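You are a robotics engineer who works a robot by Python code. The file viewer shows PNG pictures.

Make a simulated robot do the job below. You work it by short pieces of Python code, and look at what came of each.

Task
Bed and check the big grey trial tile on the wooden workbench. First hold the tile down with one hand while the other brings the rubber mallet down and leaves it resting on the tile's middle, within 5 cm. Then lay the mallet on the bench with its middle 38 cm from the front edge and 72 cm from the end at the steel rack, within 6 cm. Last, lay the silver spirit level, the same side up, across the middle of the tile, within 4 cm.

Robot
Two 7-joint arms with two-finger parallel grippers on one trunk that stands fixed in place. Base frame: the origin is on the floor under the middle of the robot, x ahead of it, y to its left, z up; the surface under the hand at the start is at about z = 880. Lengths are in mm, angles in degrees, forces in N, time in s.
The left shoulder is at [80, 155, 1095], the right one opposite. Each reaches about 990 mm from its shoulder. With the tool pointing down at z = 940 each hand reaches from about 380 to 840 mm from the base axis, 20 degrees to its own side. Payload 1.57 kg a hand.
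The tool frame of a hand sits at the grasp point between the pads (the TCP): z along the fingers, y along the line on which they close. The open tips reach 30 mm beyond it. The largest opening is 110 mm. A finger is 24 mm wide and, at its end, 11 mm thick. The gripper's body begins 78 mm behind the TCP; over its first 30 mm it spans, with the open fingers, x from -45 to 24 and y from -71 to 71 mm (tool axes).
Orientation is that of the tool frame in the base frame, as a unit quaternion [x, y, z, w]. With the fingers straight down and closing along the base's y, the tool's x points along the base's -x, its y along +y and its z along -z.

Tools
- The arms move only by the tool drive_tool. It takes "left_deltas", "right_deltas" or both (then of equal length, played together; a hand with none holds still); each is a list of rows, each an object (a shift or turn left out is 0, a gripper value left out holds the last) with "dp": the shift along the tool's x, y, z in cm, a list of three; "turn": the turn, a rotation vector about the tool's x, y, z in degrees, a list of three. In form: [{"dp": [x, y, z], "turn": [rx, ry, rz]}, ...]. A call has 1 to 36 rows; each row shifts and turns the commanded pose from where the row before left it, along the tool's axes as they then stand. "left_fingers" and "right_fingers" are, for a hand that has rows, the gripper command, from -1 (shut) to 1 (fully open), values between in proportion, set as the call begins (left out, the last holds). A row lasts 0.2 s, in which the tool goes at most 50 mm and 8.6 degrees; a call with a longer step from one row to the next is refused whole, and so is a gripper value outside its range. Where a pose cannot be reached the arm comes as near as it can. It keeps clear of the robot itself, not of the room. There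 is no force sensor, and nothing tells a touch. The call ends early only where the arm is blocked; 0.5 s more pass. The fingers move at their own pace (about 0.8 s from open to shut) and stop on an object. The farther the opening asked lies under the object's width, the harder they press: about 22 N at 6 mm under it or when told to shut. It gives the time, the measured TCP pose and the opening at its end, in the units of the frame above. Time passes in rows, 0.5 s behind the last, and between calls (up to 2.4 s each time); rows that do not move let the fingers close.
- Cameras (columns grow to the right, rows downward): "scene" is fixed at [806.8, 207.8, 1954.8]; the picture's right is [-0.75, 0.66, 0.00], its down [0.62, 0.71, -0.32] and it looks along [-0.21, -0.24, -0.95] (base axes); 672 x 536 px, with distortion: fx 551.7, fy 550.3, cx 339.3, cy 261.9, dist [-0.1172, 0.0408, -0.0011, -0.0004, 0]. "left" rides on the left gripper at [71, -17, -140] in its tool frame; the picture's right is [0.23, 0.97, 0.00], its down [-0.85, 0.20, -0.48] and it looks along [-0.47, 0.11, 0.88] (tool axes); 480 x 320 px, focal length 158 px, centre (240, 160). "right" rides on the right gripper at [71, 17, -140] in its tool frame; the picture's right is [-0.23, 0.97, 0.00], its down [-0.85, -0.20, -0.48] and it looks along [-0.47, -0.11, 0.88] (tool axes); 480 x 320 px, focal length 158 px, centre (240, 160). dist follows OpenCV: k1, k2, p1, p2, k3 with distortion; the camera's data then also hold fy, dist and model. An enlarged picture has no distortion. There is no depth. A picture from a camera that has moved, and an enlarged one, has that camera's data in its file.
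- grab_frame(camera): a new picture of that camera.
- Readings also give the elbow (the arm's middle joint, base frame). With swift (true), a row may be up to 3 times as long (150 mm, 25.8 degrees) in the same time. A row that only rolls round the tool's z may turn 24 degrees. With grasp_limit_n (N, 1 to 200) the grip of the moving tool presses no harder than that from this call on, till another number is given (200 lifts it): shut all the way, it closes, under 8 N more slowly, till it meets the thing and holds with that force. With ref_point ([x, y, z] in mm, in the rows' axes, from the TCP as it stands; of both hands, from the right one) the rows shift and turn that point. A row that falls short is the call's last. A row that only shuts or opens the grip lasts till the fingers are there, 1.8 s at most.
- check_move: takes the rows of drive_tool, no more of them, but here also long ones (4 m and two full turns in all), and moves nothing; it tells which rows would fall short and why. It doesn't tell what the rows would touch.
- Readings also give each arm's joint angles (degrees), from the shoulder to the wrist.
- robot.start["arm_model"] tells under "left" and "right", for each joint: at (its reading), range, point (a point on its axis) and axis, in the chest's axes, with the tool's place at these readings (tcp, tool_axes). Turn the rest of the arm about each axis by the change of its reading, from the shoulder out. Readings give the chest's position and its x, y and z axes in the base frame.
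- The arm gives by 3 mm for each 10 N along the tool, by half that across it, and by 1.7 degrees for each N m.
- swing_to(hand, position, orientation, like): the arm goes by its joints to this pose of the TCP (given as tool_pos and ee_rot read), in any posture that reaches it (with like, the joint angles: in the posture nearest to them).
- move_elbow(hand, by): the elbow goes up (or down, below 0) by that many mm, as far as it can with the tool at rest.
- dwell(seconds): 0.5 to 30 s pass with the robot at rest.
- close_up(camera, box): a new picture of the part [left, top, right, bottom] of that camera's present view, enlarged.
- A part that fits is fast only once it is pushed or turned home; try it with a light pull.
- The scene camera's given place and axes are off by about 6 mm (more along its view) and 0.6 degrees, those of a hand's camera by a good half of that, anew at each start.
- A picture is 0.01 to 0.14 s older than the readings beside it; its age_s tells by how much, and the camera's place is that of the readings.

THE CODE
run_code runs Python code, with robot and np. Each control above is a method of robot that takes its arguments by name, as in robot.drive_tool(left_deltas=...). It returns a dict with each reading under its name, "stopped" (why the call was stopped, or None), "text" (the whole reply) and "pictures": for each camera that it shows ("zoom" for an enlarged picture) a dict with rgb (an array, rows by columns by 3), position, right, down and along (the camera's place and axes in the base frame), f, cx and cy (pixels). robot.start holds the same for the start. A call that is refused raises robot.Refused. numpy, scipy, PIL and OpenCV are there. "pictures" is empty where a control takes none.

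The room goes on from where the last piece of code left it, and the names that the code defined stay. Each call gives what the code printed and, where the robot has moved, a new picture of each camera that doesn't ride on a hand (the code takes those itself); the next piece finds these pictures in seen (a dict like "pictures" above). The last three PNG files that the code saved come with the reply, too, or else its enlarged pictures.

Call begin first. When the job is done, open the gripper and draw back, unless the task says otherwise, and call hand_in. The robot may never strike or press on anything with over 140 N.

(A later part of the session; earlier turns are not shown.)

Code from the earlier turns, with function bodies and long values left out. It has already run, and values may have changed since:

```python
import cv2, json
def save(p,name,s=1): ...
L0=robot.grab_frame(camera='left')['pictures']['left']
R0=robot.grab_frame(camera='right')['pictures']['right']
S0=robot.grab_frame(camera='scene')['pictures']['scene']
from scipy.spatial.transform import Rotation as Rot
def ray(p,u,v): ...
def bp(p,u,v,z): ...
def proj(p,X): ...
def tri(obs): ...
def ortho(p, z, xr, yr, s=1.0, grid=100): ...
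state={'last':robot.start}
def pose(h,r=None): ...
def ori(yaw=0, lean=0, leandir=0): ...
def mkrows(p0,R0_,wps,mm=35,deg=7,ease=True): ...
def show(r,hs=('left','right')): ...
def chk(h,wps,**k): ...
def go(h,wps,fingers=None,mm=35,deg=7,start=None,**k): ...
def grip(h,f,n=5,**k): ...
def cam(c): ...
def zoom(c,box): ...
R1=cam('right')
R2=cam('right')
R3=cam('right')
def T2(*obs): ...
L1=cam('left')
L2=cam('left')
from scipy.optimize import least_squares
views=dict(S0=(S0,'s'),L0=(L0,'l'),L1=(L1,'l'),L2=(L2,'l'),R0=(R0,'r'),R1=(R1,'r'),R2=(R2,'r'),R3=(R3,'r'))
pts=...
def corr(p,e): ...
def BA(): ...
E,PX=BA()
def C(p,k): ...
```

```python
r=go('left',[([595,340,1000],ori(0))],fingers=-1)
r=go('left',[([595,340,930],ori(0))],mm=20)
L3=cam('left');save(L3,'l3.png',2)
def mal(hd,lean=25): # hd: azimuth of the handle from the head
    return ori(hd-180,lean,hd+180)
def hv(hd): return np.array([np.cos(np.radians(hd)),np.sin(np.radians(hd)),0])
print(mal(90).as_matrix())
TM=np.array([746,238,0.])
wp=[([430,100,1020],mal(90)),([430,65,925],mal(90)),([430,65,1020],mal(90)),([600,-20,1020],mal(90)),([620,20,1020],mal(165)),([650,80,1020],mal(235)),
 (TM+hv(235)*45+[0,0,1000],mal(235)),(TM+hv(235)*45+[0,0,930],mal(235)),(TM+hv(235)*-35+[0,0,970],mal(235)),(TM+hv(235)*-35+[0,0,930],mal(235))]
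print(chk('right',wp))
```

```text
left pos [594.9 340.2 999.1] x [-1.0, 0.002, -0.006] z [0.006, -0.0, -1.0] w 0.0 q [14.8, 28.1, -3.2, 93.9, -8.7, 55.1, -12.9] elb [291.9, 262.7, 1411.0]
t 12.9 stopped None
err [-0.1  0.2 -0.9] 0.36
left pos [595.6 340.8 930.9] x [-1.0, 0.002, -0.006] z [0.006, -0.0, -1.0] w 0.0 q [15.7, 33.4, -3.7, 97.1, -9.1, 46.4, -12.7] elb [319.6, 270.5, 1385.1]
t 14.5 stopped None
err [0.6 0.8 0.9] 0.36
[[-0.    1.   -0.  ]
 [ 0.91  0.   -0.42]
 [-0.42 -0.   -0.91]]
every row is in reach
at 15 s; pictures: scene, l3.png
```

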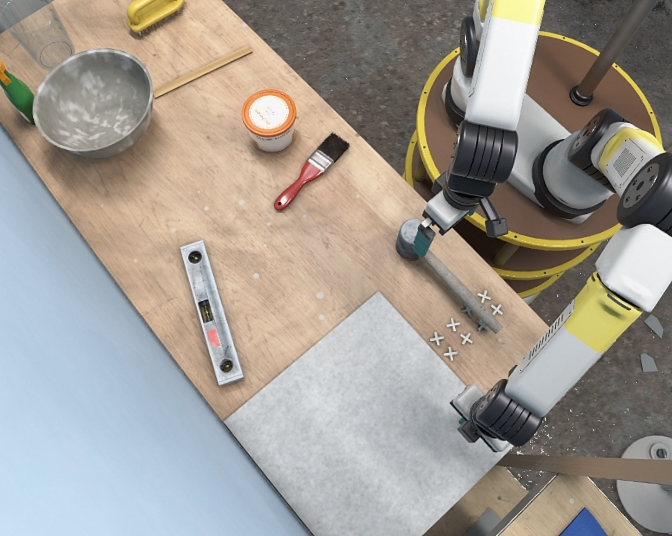

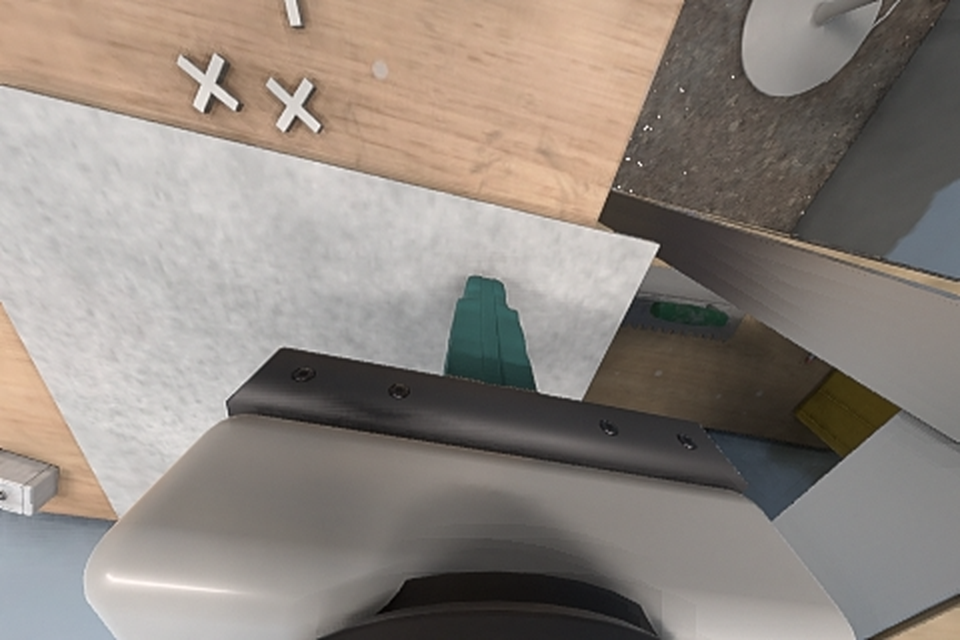

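```python
def step(h,dp,n=1,**k):
    r=robot.drive_tool(**{h+'_deltas':[{'dp':[float(x)/10/n for x in dp]}]*n},**k);state['last']=r;return r
def flow(a,b,pts_):
    g=lambda p:cv2.cvtColor(p['rgb'],cv2.COLOR_RGB2GRAY)
    q,st,_=cv2.calcOpticalFlowPyrLK(g(a),g(b),np.array(pts_,np.float32).reshape(-1,1,2),None,winSize=(25,25),maxLevel=3)
    return q.reshape(-1,2)
tp=np.array([[104,41],[147,52]],float);prev=L3;cmd=930.
for d in [10,3,2,2,2]:
    r=step('left',[0,0,d],2);cmd-=d
    c=cam('left');q=flow(prev,c,tp)
    print(cmd,r['left_tool_pos'],r['stopped'],((q-tp)/d).ravel());tp=q;prev=c
save(c,'l4.png',2)
```

```text
920.0 [593.0, 340.5, 920.5] None [-0.85 -0.1  -0.56 -0.03]
917.0 [593.4, 340.3, 917.9] None [-0.68 -0.08 -0.45 -0.01]
915.0 [593.4, 340.5, 917.8] None [-0.09 -0.06 -0.1  -0.05]
913.0 [593.5, 340.5, 917.8] None [0.01 0.   0.01 0.01]
911.0 [593.5, 340.5, 917.8] None [ 0.01  0.    0.01 -0.  ]
at 18 s; pictures: scene, l4.png
```

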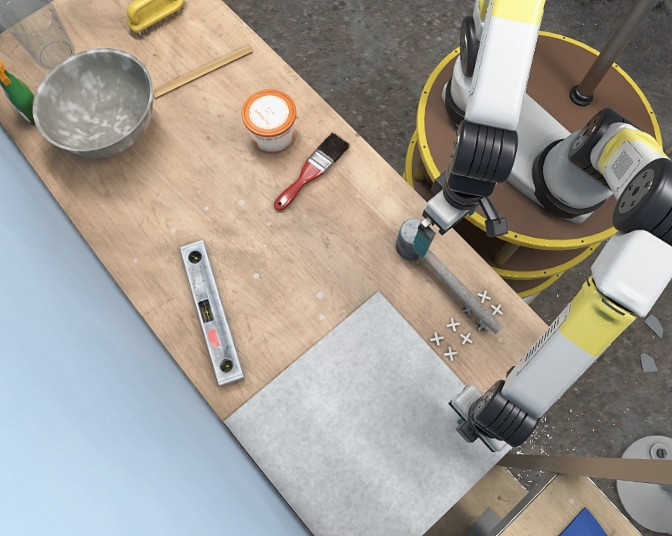

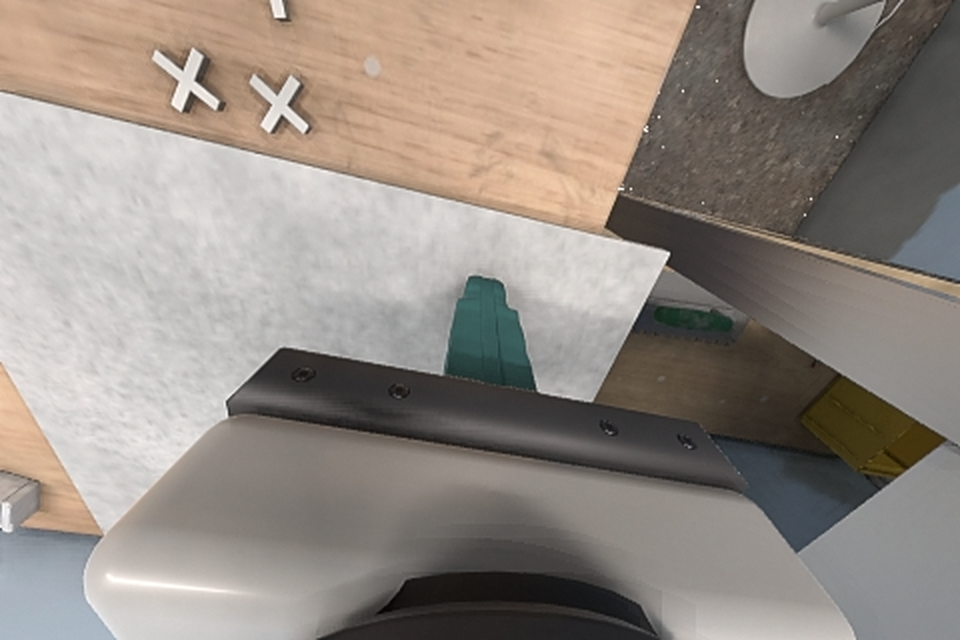

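```python
r=step('left',[0,0,-2],2);c=cam('left');print(r['left_tool_pos'],flow(prev,c,tp)-tp)
LH=c
r=go('right',[([430,100,1030],mal(90))],fingers=0.3)
R4=cam('right');save(R4,'r4.png',2)
print(r['left_tool_pos'])
```

```text
[593.6, 340.5, 917.8] [[0.07 0.03]
 [0.04 0.03]]
right pos [ 430.1  101.4 1028.9] x [-0.0, 0.905, -0.426] z [-0.001, -0.426, -0.905] w 72.1 q [-59.7, 32.7, -16.3, 102.8, -16.4, 71.0, 142.8] elb [211.1, -5.1, 1434.5]
t 20.1 stopped None
err [ 0.1  1.4 -1.1] 0.26
[593.6, 340.5, 917.8]
at 20 s; pictures: scene, r4.png
```

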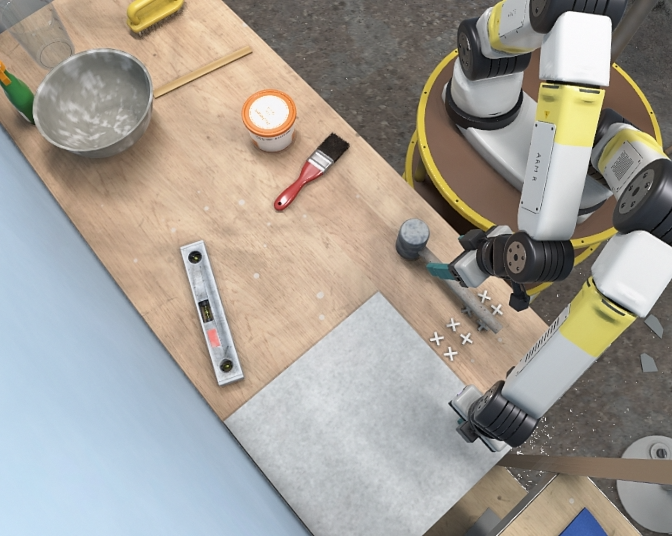

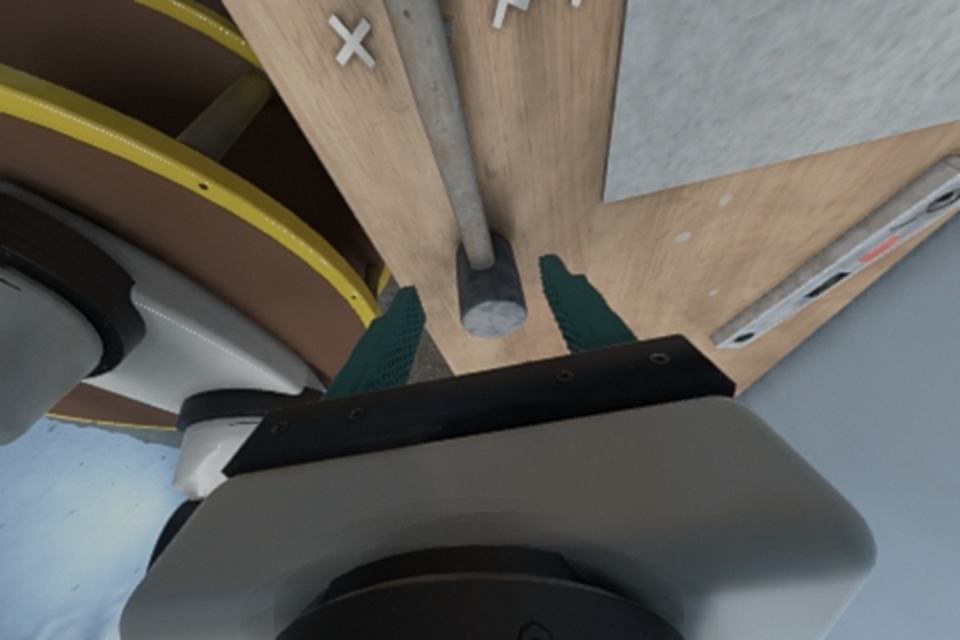

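```python
views.update(R4=(R4,'r'),L3=(L3,'l'),L4=(LH,'l'))
def add(v,**k):
    for n,uv in k.items(): pts.setdefault(n,{})[v]=uv
add('R4',tFR=(605,202),spA=(682,238),spB=(725,201),c6=(352,41),head=(494,318),vL=(943,198),red=(880,249),vR=(744,337))
add('L3',tFL=(659,244),c2=(209,83),c1=(294,105))
add('L4',tFL=(669,253),c2=(187,79),c1=(280,104))
E,PX=BA()
for n in PX:print(n,PX[n])
a=ortho(C(R4,'r'),922,(370,490),(-60,280),3,20)
b=ortho(C(L1,'l'),922,(370,490),(-60,280),3,20)
c=ortho(C(R2,'r'),922,(370,490),(-60,280),3,20)
d=ortho(C(S0,'s'),922,(370,490),(-60,280),3,20)
save(np.vstack([a,b,c,d]),'o1.png')
```

```text
rms 0.5642408927377452 {'s': array([  0.96,   1.2 , -12.69,  -0.09,   0.2 ,  -0.28]), 'l': array([ 1.24, -2.33,  0.03,  0.27, -0.04,  0.08]), 'r': array([ 2.38,  2.23, -1.  , -0.01, -0.1 ,  0.11])}
tFR [547.09  38.26 883.36]
tFL [545.98 436.46 884.43]
tBR [943.68  37.57 884.53]
spA [640.35 -34.55 876.83]
spB [668.59   2.33 876.84]
spC [ 714.66 -151.77  877.36]
spD [ 636.08 -304.22  879.99]
c1 [523.73 227.56 881.4 ]
c2 [523.65 187.52 881.47]
c3 [478.73 226.62 878.75]
c4 [478.55 188.62 880.97]
c5 [388.82 225.72 879.81]
c6 [388.42 189.   881.98]
head [430.26   8.53 965.36]
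hend [429.07 256.96 916.88]
vL [873.07 -39.85 897.68]
vR [ 787.29 -259.55  897.97]
red [859.95 -99.46 898.59]
brush [ 577.76 -243.49  885.82]
at 20 s; pictures: o1.png
```

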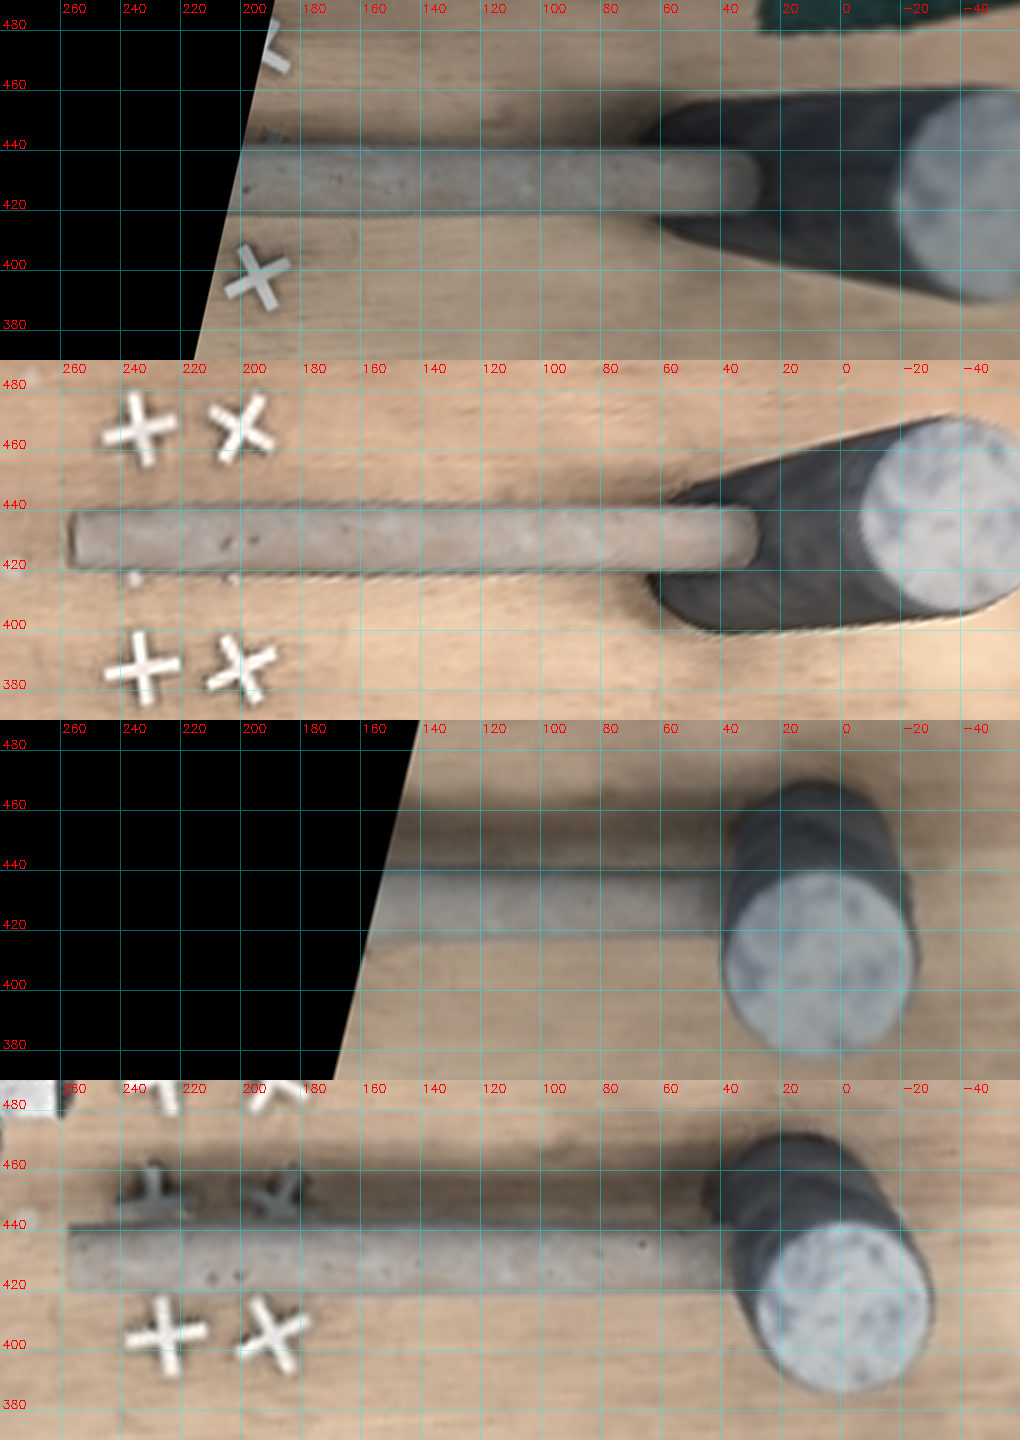

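```python
r=go('right',[([430,75,960],mal(90))],mm=25)
R5=cam('right');save(R5,'r5.png',2)
r=go('right',[([430,64,927],mal(90))],mm=15)
R6=cam('right');save(R6,'r6.png',2)
save(zoom('scene',[380,205,520,345]),'z1.png')
```

```text
right pos [430.5  74.3 960.4] x [-0.001, 0.905, -0.425] z [0.0, -0.425, -0.905] w 72.1 q [-57.8, 36.6, -17.2, 110.2, -17.4, 59.3, 143.8] elb [230.6, 11.0, 1418.7]
t 22.3 stopped None
err [ 0.5 -0.7  0.4] 0.17
right pos [429.3  63.8 927.6] x [-0.003, 0.908, -0.418] z [-0.001, -0.418, -0.908] w 72.1 q [-56.8, 39.0, -17.5, 112.9, -17.5, 53.7, 144.2] elb [242.2, 22.2, 1410.5]
t 23.7 stopped None
err [-0.7 -0.2  0.6] 0.32
at 24 s; pictures: scene, r5.png, r6.png, z1.png
```

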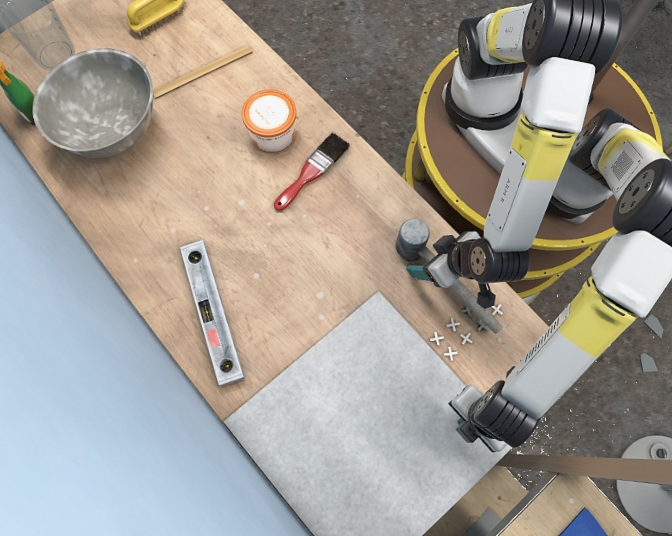

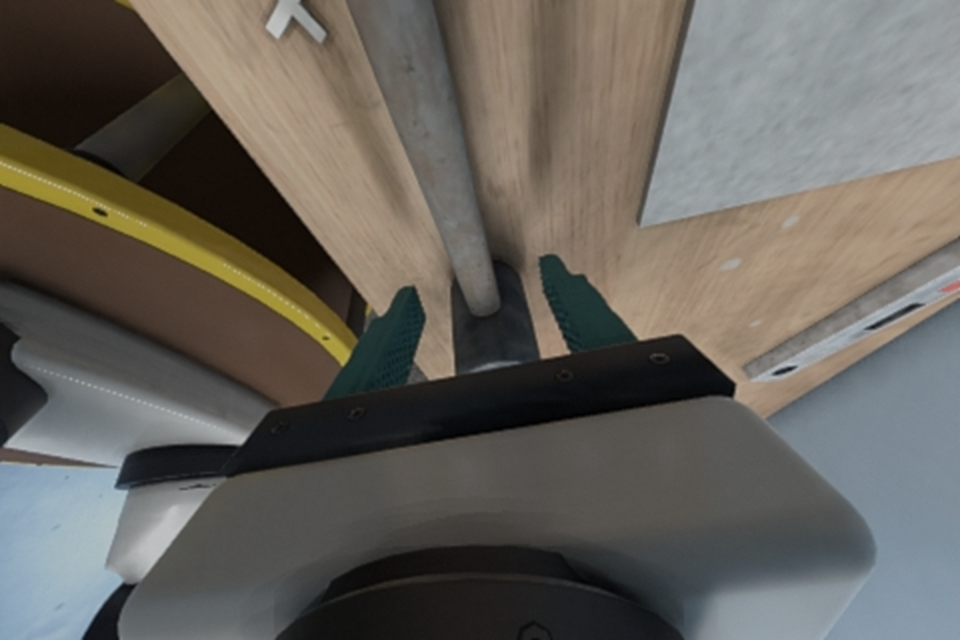

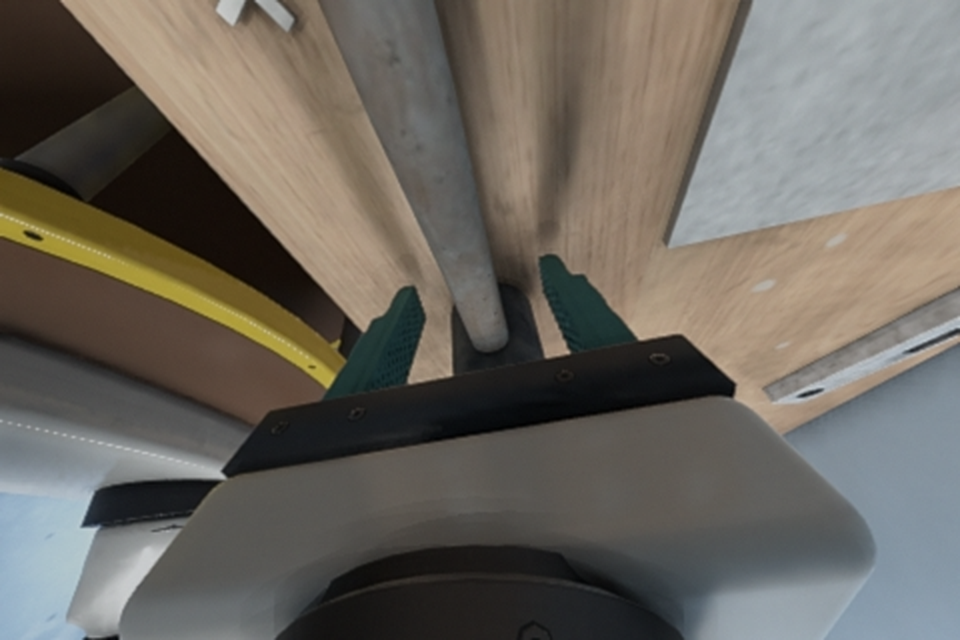

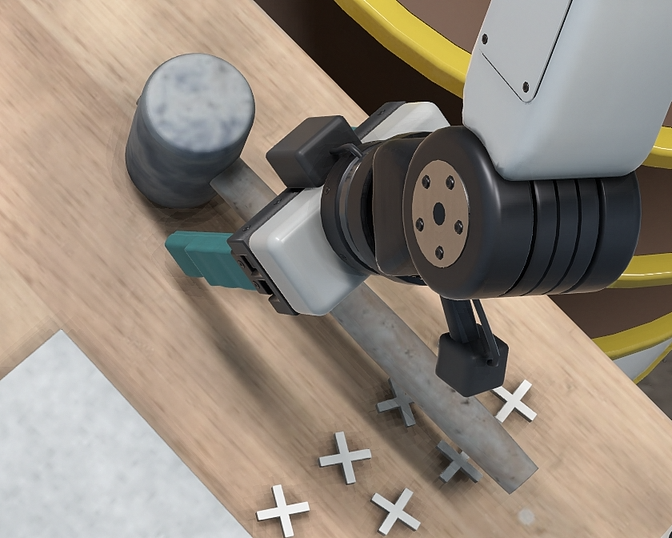

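```python
r=grip('right',-1,n=7)
G0=cam('right');gp,gR=pose('right')
r=go('right',[(gp+[0,0,20],None)],mm=8)
G1=cam('right');save(G0,'g0.png',2);save(G1,'g1.png',2)
save(zoom('scene',[380,205,520,345]),'z1.png')
```

```text
right pos [429.6  63.5 927.2] x [-0.005, 0.908, -0.419] z [-0.003, -0.419, -0.908] w 21.5 q [-56.7, 39.1, -17.5, 112.8, -17.5, 53.9, 144.0] elb [243.7, 24.2, 1410.0]
t 26.3 stopped None
right pos [430.3  65.9 947.3] x [-0.001, 0.907, -0.421] z [0.002, -0.421, -0.907] w 21.6 q [-57.4, 37.1, -17.8, 112.1, -17.6, 56.4, 143.8] elb [233.7, 14.9, 1419.9]
t 27.8 stopped None
err [0.7 2.4 0.1] 0.4
at 28 s; pictures: scene, g0.png, g1.png, z1.png
```

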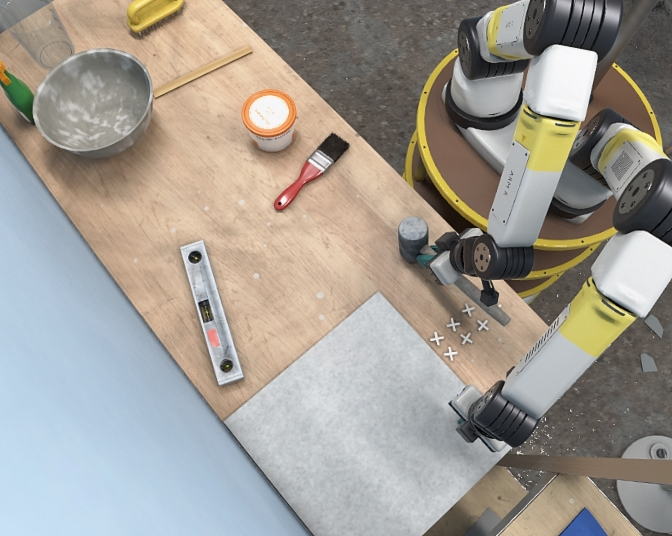

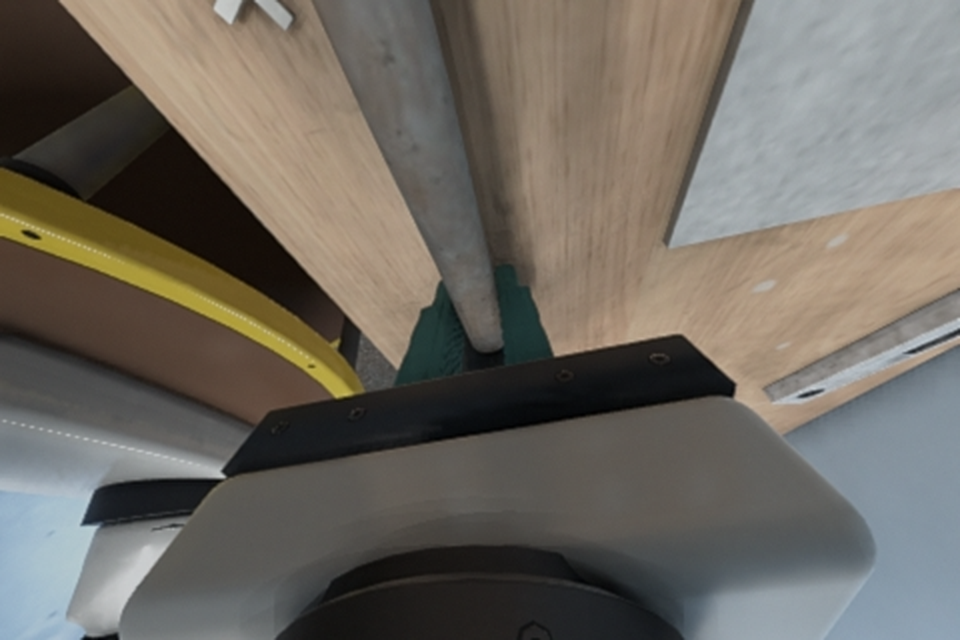

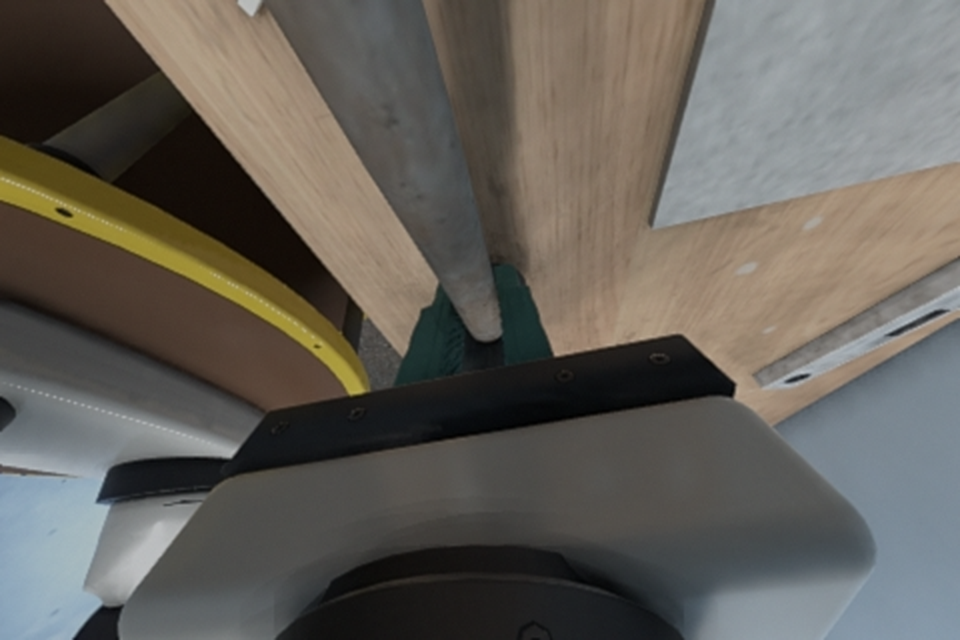

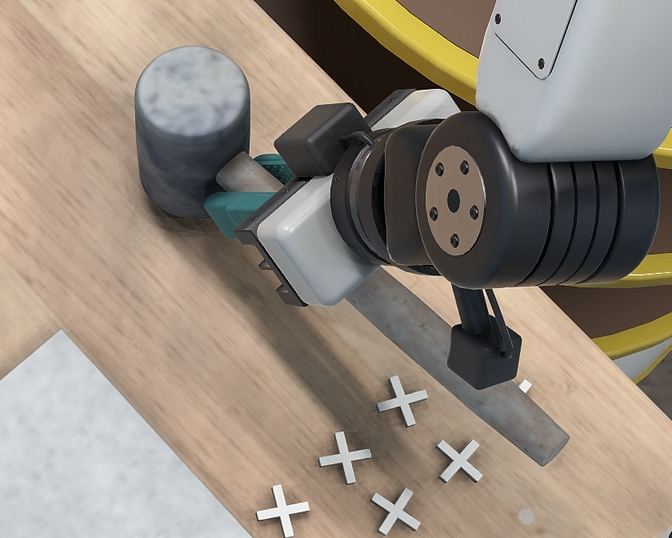

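```python
r=go('right',[(gp+[0,2,0.5],gR)],mm=5)
G2=cam('right');save(G2,'g0.png',2)
save(zoom('scene',[380,205,520,345]),'z1.png')
```

```text
right pos [428.8  66.4 928.3] x [-0.009, 0.906, -0.423] z [-0.001, -0.423, -0.906] w 21.6 q [-57.1, 39.1, -17.6, 112.6, -17.4, 54.2, 144.0] elb [242.1, 20.5, 1406.8]
t 29.3 stopped None
err [-0.8  0.9  0.6] 0.36
at 29 s; pictures: scene, g0.png, z1.png
```

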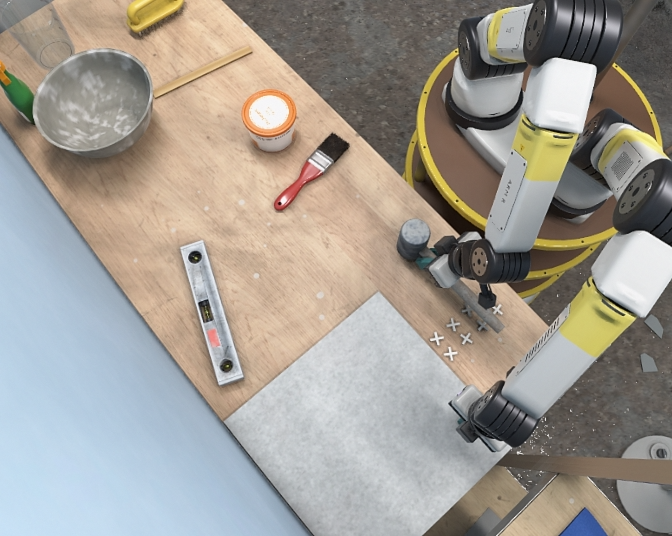

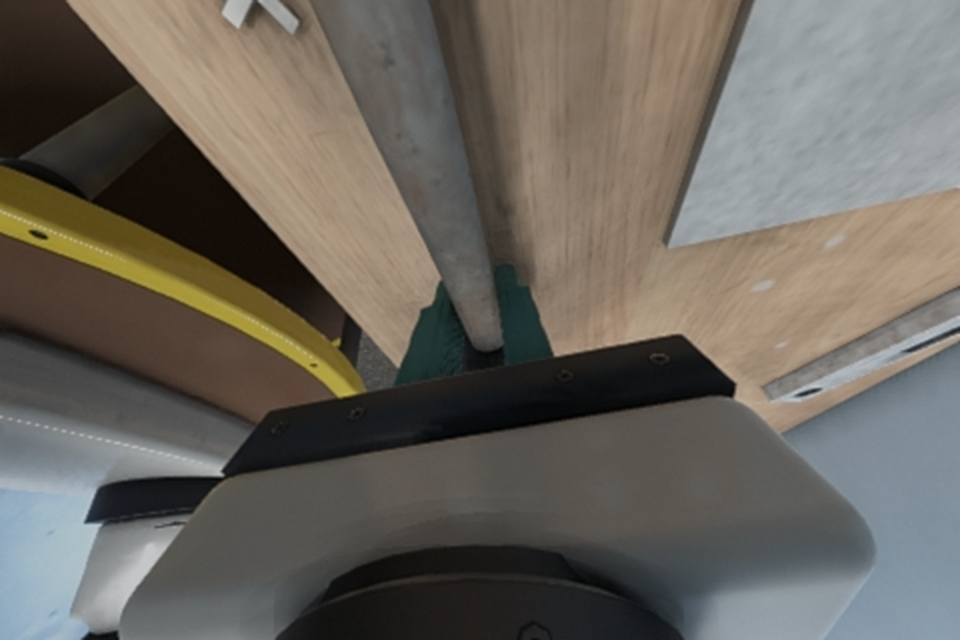

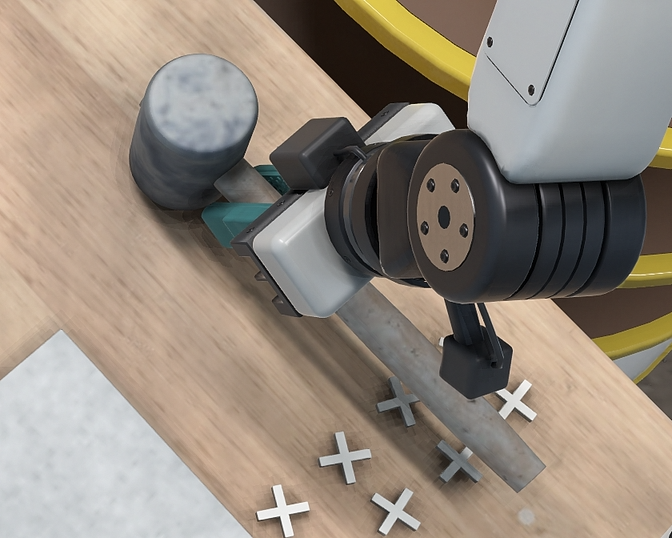

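```python
r=grip('right',0.85,n=6)
p,R=pose('right')
r=go('right',[([430,75,1010],mal(90,35))],mm=20,deg=4)
R7=cam('right');save(R7,'r7.png',2)
Zs=zoom('scene',[380,205,520,345]);save(Zs,'z1.png')
M=lambda hd:mal(hd,35)
wp=[([430,12,935],M(90)),([430,12,1010],M(90)),([600,-40,1010],M(90)),([640,20,1010],M(165)),([670,100,1010],M(235)),
 (TM+hv(235)*-10+[0,0,990],M(235)),(TM+hv(235)*-10+[0,0,943],M(235)),(TM+hv(235)*-90+[0,0,980],M(235)),(TM+hv(235)*-90+[0,0,943],M(235)),
 (TM+hv(235)*-90+[0,0,1000],M(235)),([670,100,1030],M(235)),([640,-100,1030],M(165)),([650,-350,1030],M(95)),([710,-420,1000],M(95)),([710,-420,935],M(95))]
print(chk('right',wp))
```

```text
right pos [429.3  64.  928. ] x [-0.003, 0.908, -0.42] z [-0.008, -0.42, -0.908] w 101.7 q [-56.8, 39.2, -17.6, 112.6, -17.1, 54.1, 143.8] elb [240.5, 21.4, 1406.4]
t 31.7 stopped None
right pos [ 430.2   76.3 1008.9] x [0.002, 0.821, -0.571] z [0.001, -0.571, -0.821] w 101.7 q [-62.5, 37.5, -19.7, 103.7, -19.6, 73.4, 144.5] elb [215.3, 29.4, 1414.7]
t 33.5 stopped None
err [ 0.2  1.3 -1.1] 0.21
every row is in reach
at 34 s; pictures: scene, r7.png, z1.png
```

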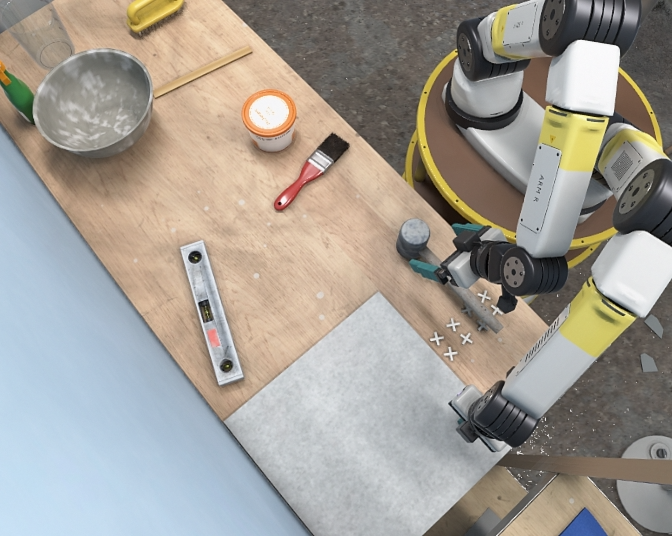

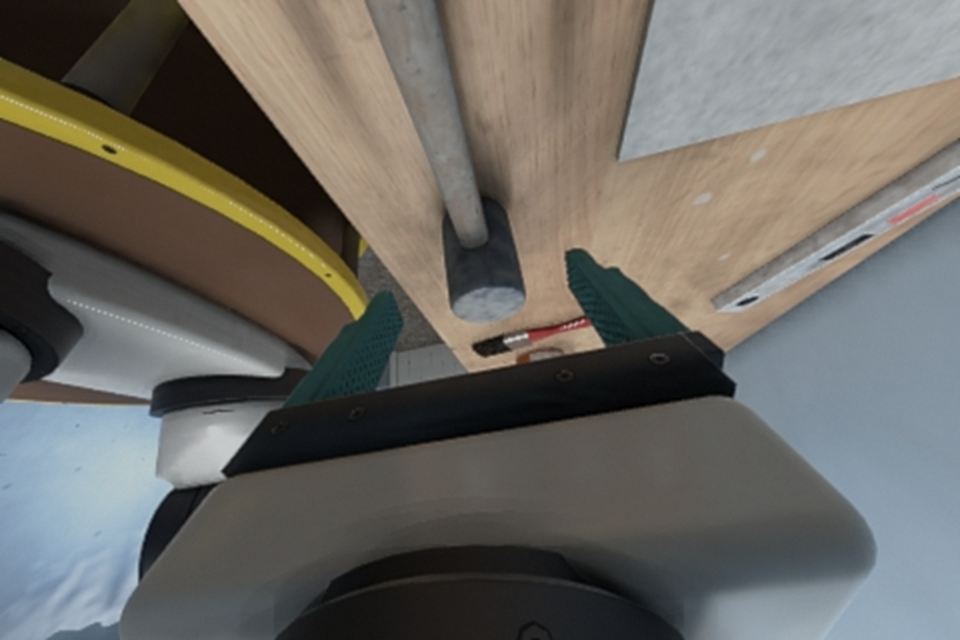

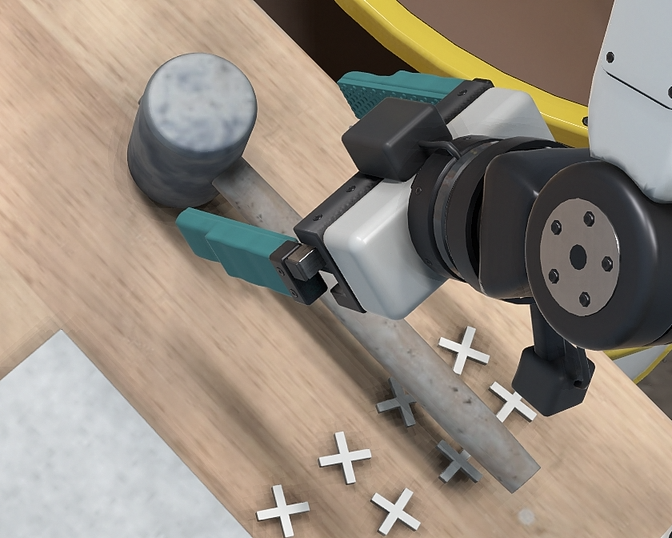

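```python
r=go('right',[([429.5,40,975],M(90)),([429.5,11,933],M(90))],mm=14)
R8=cam('right')
r=grip('right',-1,n=7)
G0=cam('right');gp,gR=pose('right');Za=zoom('scene',[380,205,520,345])
r=go('right',[(gp+[0,0,15],None)],mm=6)
G1=cam('right');Zb=zoom('scene',[380,205,520,345])
save(np.hstack([G0['rgb'],G1['rgb']]),'g0.png',1.5)
save(np.hstack([Za['rgb'],Zb['rgb']]),'z1.png')
```

```text
right pos [430.5   9.3 932.5] x [0.002, 0.821, -0.571] z [0.001, -0.571, -0.821] w 101.7 q [-58.9, 40.3, -22.2, 115.5, -22.9, 57.6, 145.9] elb [235.8, 31.6, 1404.9]
t 36.4 stopped None
err [ 1.  -1.7 -0.5] 0.21
right pos [430.2   9.5 932.8] x [-0.004, 0.818, -0.575] z [0.003, -0.575, -0.818] w 58.0 q [-59.0, 40.4, -22.2, 115.5, -23.0, 57.8, 145.7] elb [237.0, 34.9, 1405.0]
t 38.7 stopped None
right pos [429.7   9.9 948.3] x [-0.004, 0.819, -0.573] z [0.003, -0.573, -0.819] w 59.1 q [-59.4, 38.7, -22.5, 115.1, -23.1, 59.6, 145.0] elb [229.7, 24.7, 1410.4]
t 40.0 stopped None
err [-0.5  0.4  0.5] 0.15
at 40 s; pictures: scene, g0.png, z1.png
```

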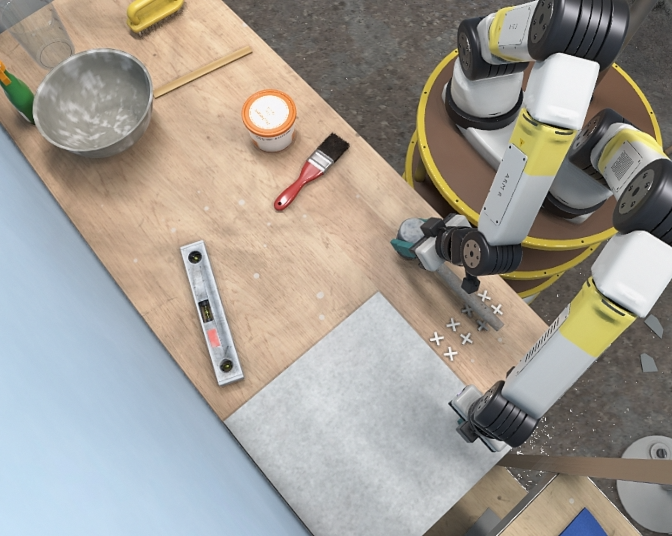

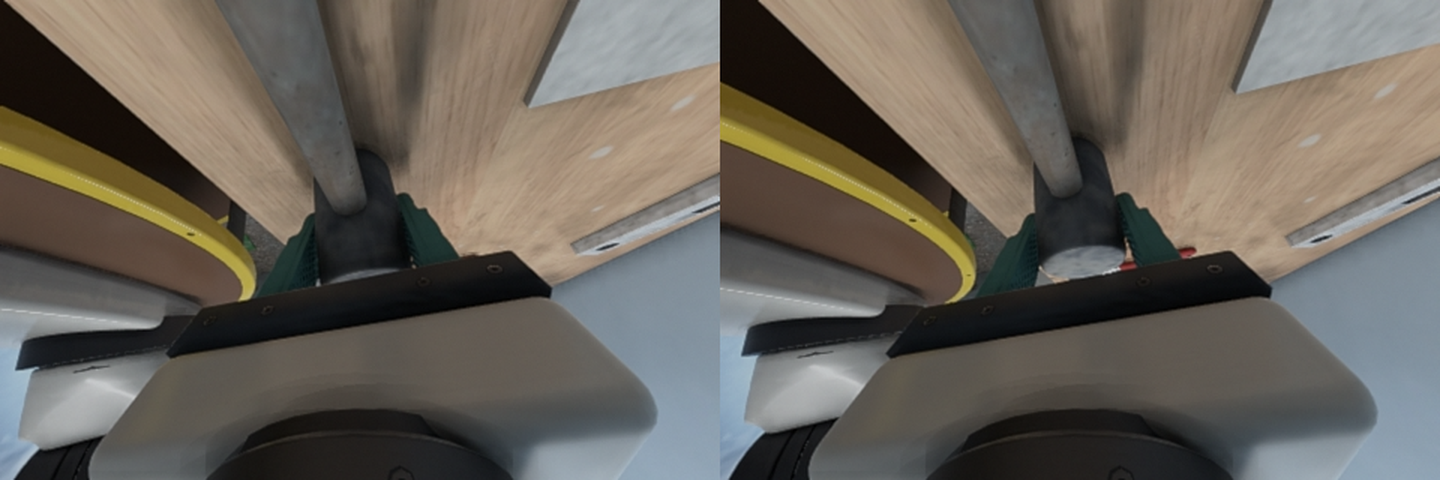

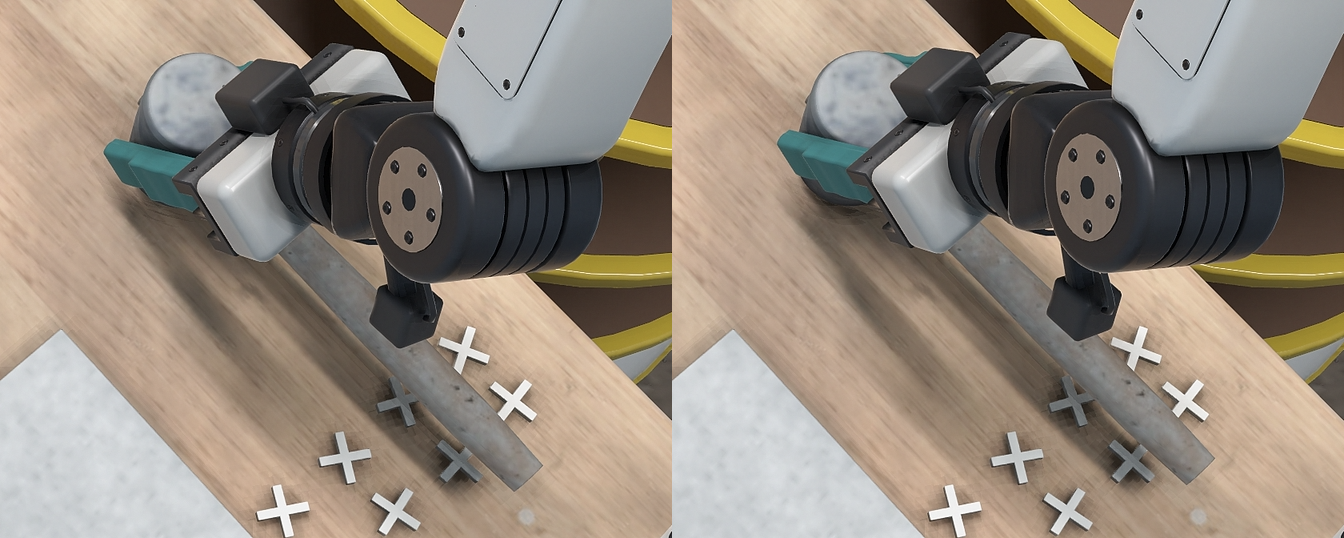

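```python
Zr=zoom('right',[170,80,320,200]);save(Zr,'a.png')
Zs=zoom('scene',[385,205,455,275]);save(Zs,'b.png')
Ll=cam('left');save(Ll,'c.png',2)
print(r['text'])
```

```text
time_s: 40.0
left_tool_pos: [593.8, 340.6, 917.8]
left_ee_rot: [0.001, 1.0, 0.001, 0.0]
left_gripper_width: 0.0
left_joint angles: [15.8, 34.8, -3.8, 97.3, -9.2, 45.3, -12.6]
left_elbow: [324.8, 273.8, 1381.1]
right_tool_pos: [429.7, 9.9, 948.3]
right_ee_rot: [0.673, 0.676, -0.212, 0.213]
right_gripper_width: 59.1
right_joint angles: [-59.4, 38.7, -22.5, 115.1, -23.1, 59.6, 145.0]
right_elbow: [229.7, 24.7, 1410.4]
right joints allow a turn about the tool's z of: [50.0, -360.0]
chest position: [82.6, 1.6, 1095.2]
chest axes: [[1.0, 0.0, -0.0026], [0.0, 1.0, -0.001], [0.0026, 0.001, 1.0]]
at 40 s; pictures: a.png, b.png, c.png
```

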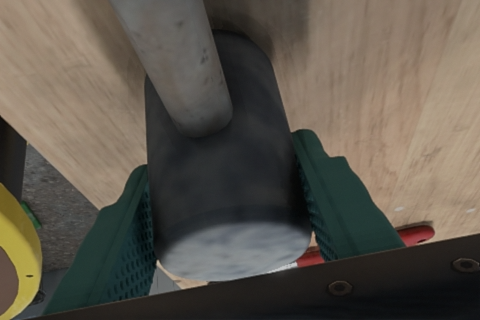

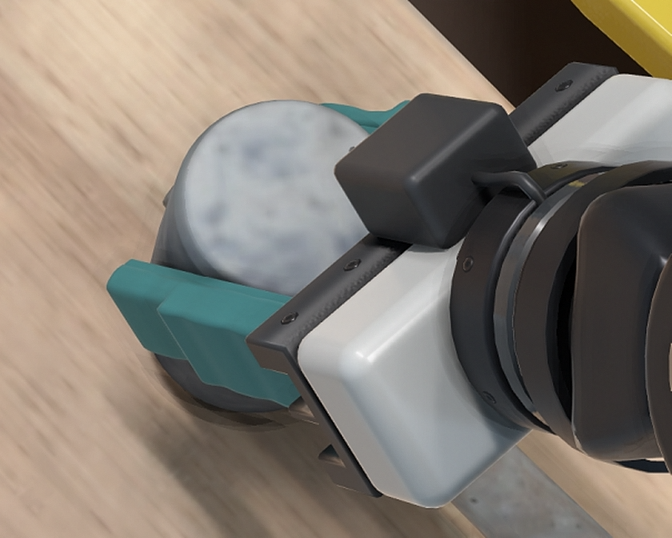

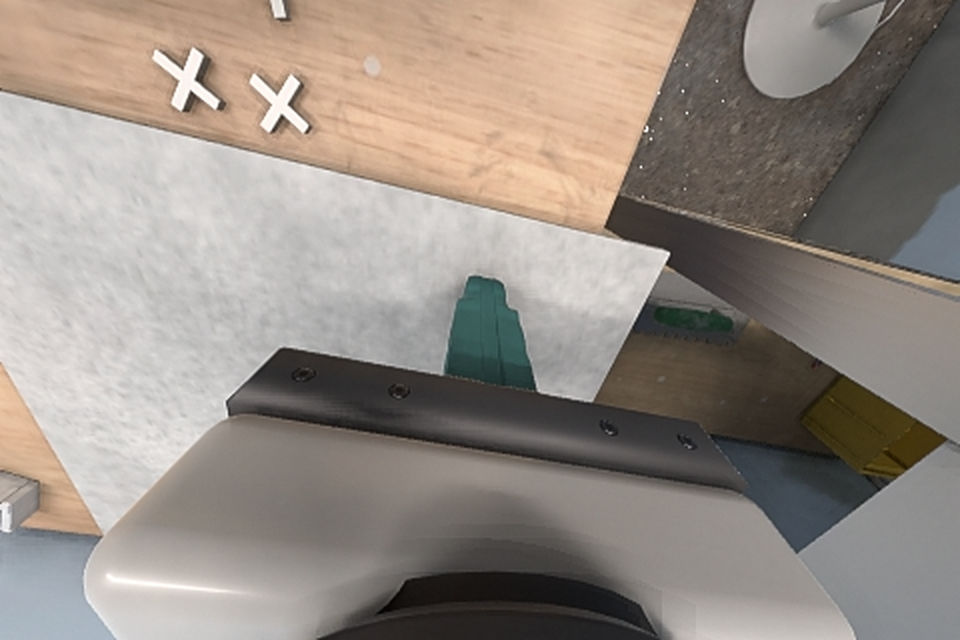

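```python
def bstep(h,d,n=2,**k):
    p,R=pose(h);return step(h,R.inv().apply(d),n,**k)
prev=cam('right');tp=np.array([[343,61],[395,95],[228,125]],float)
for d in [-5,-5,-5,-5]:
    r=bstep('right',[0,0,d]);c=cam('right');q=flow(prev,c,tp)
    print(r['right_tool_pos'],r['right_gripper_width'],r['stopped'],(q-tp).ravel());tp=q;prev=c
Zr=zoom('right',[170,80,320,200]);save(Zr,'a.png')
Zs=zoom('scene',[380,205,520,345]);save(Zs,'b.png')
```

```text
[429.4, 9.8, 948.3] 57.9 None [-0.21  0.07 -0.1  -0.04 -0.29 -0.42]
[429.4, 9.8, 948.2] 57.9 None [ 0.11  0.43  0.48  0.1  -0.52 -1.19]
[429.5, 11.7, 945.0] 57.8 None [ 1.53  1.85  2.2   1.03 -0.14  3.51]
[430.3, 11.9, 940.1] 57.9 None [2.17 4.07 1.26 3.61 0.76 5.31]
at 44 s; pictures: scene, a.png, b.png
```

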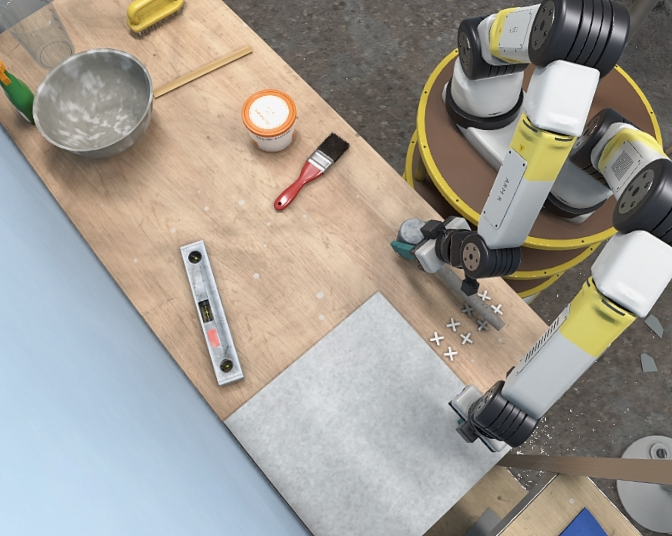

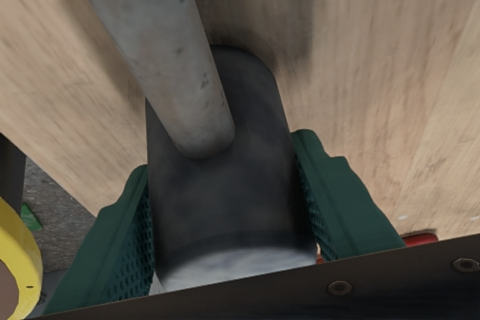

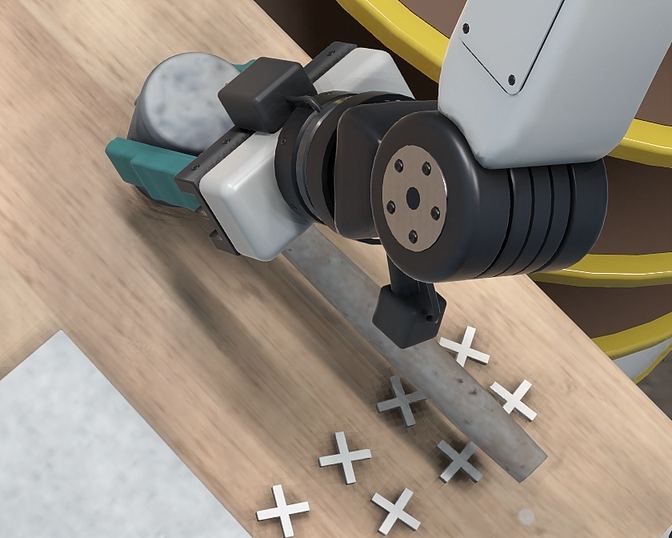

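```python
r=bstep('right',[0,0,11],3,right_fingers=-1);c=cam('right');q=flow(prev,c,tp)
print(r['right_tool_pos'],r['right_gripper_width'],r['stopped'],(q-tp).ravel());tp=q;prev=c
G0=c
for d in [3,3,3,3]:
    r=bstep('right',[0,0,d],right_fingers=-1);c=cam('right');q=flow(prev,c,tp)
    print(r['right_tool_pos'],r['right_gripper_width'],r['stopped'],(q-tp).ravel());tp=q;prev=c
save(np.hstack([G0['rgb'],c['rgb']]),'g0.png',1.5)
Zs=zoom('scene',[380,205,520,345]);save(Zs,'b.png')
```

```text
[429.0, 10.0, 938.8] 57.8 None [ 1.81 -0.18  0.72  0.17  0.08  0.69]
[428.2, 8.3, 942.2] 57.8 None [-0.62 -3.11 -0.45 -2.08  0.12  0.28]
[428.4, 8.0, 945.0] 57.8 None [-1.76 -1.44 -1.52 -1.35 -0.22 -0.41]
[428.8, 8.7, 948.6] 57.8 None [-1.94 -2.37 -1.81 -1.88  0.08  0.15]
[429.8, 9.0, 951.6] 57.8 None [-1.12 -1.57 -0.99 -1.32 -0.12 -0.27]
at 48 s; pictures: scene, g0.png, b.png
```

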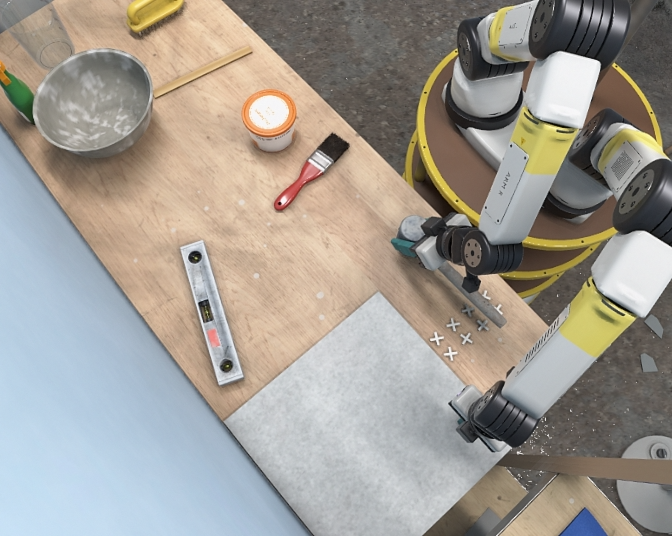

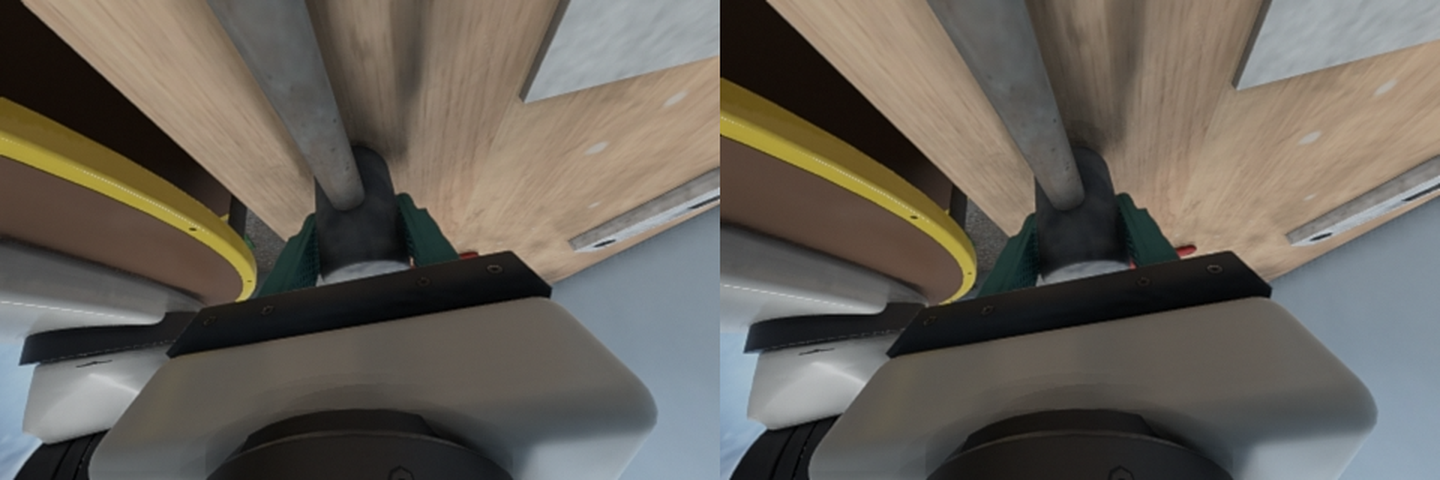

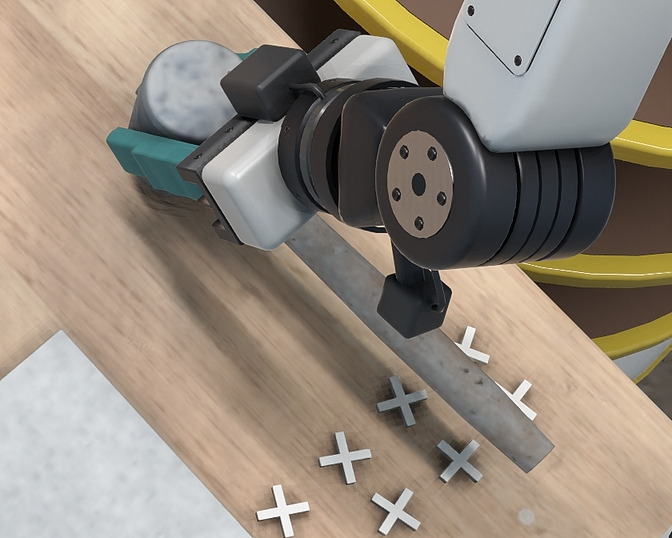

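```python
GH=c
mp=np.array([[228,125],[205,70],[245,172]],float)
def slip():
    c=cam('right');print('slip px',(flow(GH,c,mp)-mp).ravel(),'w',state['last']['right_gripper_width']);return c
r=go('right',[([430,9,968],M(90))],mm=8,fingers=-1);c=slip()
r=go('right',[([590,-25,968],M(95))],mm=20,fingers=-1);c=slip()
save(c,'g0.png',2)
```

```text
right pos [429.8   9.2 968. ] x [0.002, 0.823, -0.567] z [-0.004, -0.567, -0.823] w 57.8 q [-58.8, 35.9, -21.5, 114.8, -23.5, 62.4, 144.8] elb [226.7, 10.4, 1423.5]
t 49.1 stopped None
err [-0.2  0.2  0. ] 0.49
slip px [ 0.63  0.79 11.56 -7.59  0.7  -0.18] w 57.8
right pos [588.5 -24.3 968. ] x [-0.067, 0.817, -0.573] z [0.051, -0.57, -0.82] w 57.8 q [-45.1, 46.0, -23.4, 92.8, -26.6, 64.2, 126.8] elb [307.3, 10.2, 1372.7]
t 51.7 stopped None
err [-1.5  0.7  0. ] 0.27
slip px [ 0.93  2.7   0.6  -1.18 -0.1   0.04] w 57.8
at 52 s; pictures: scene, g0.png
```

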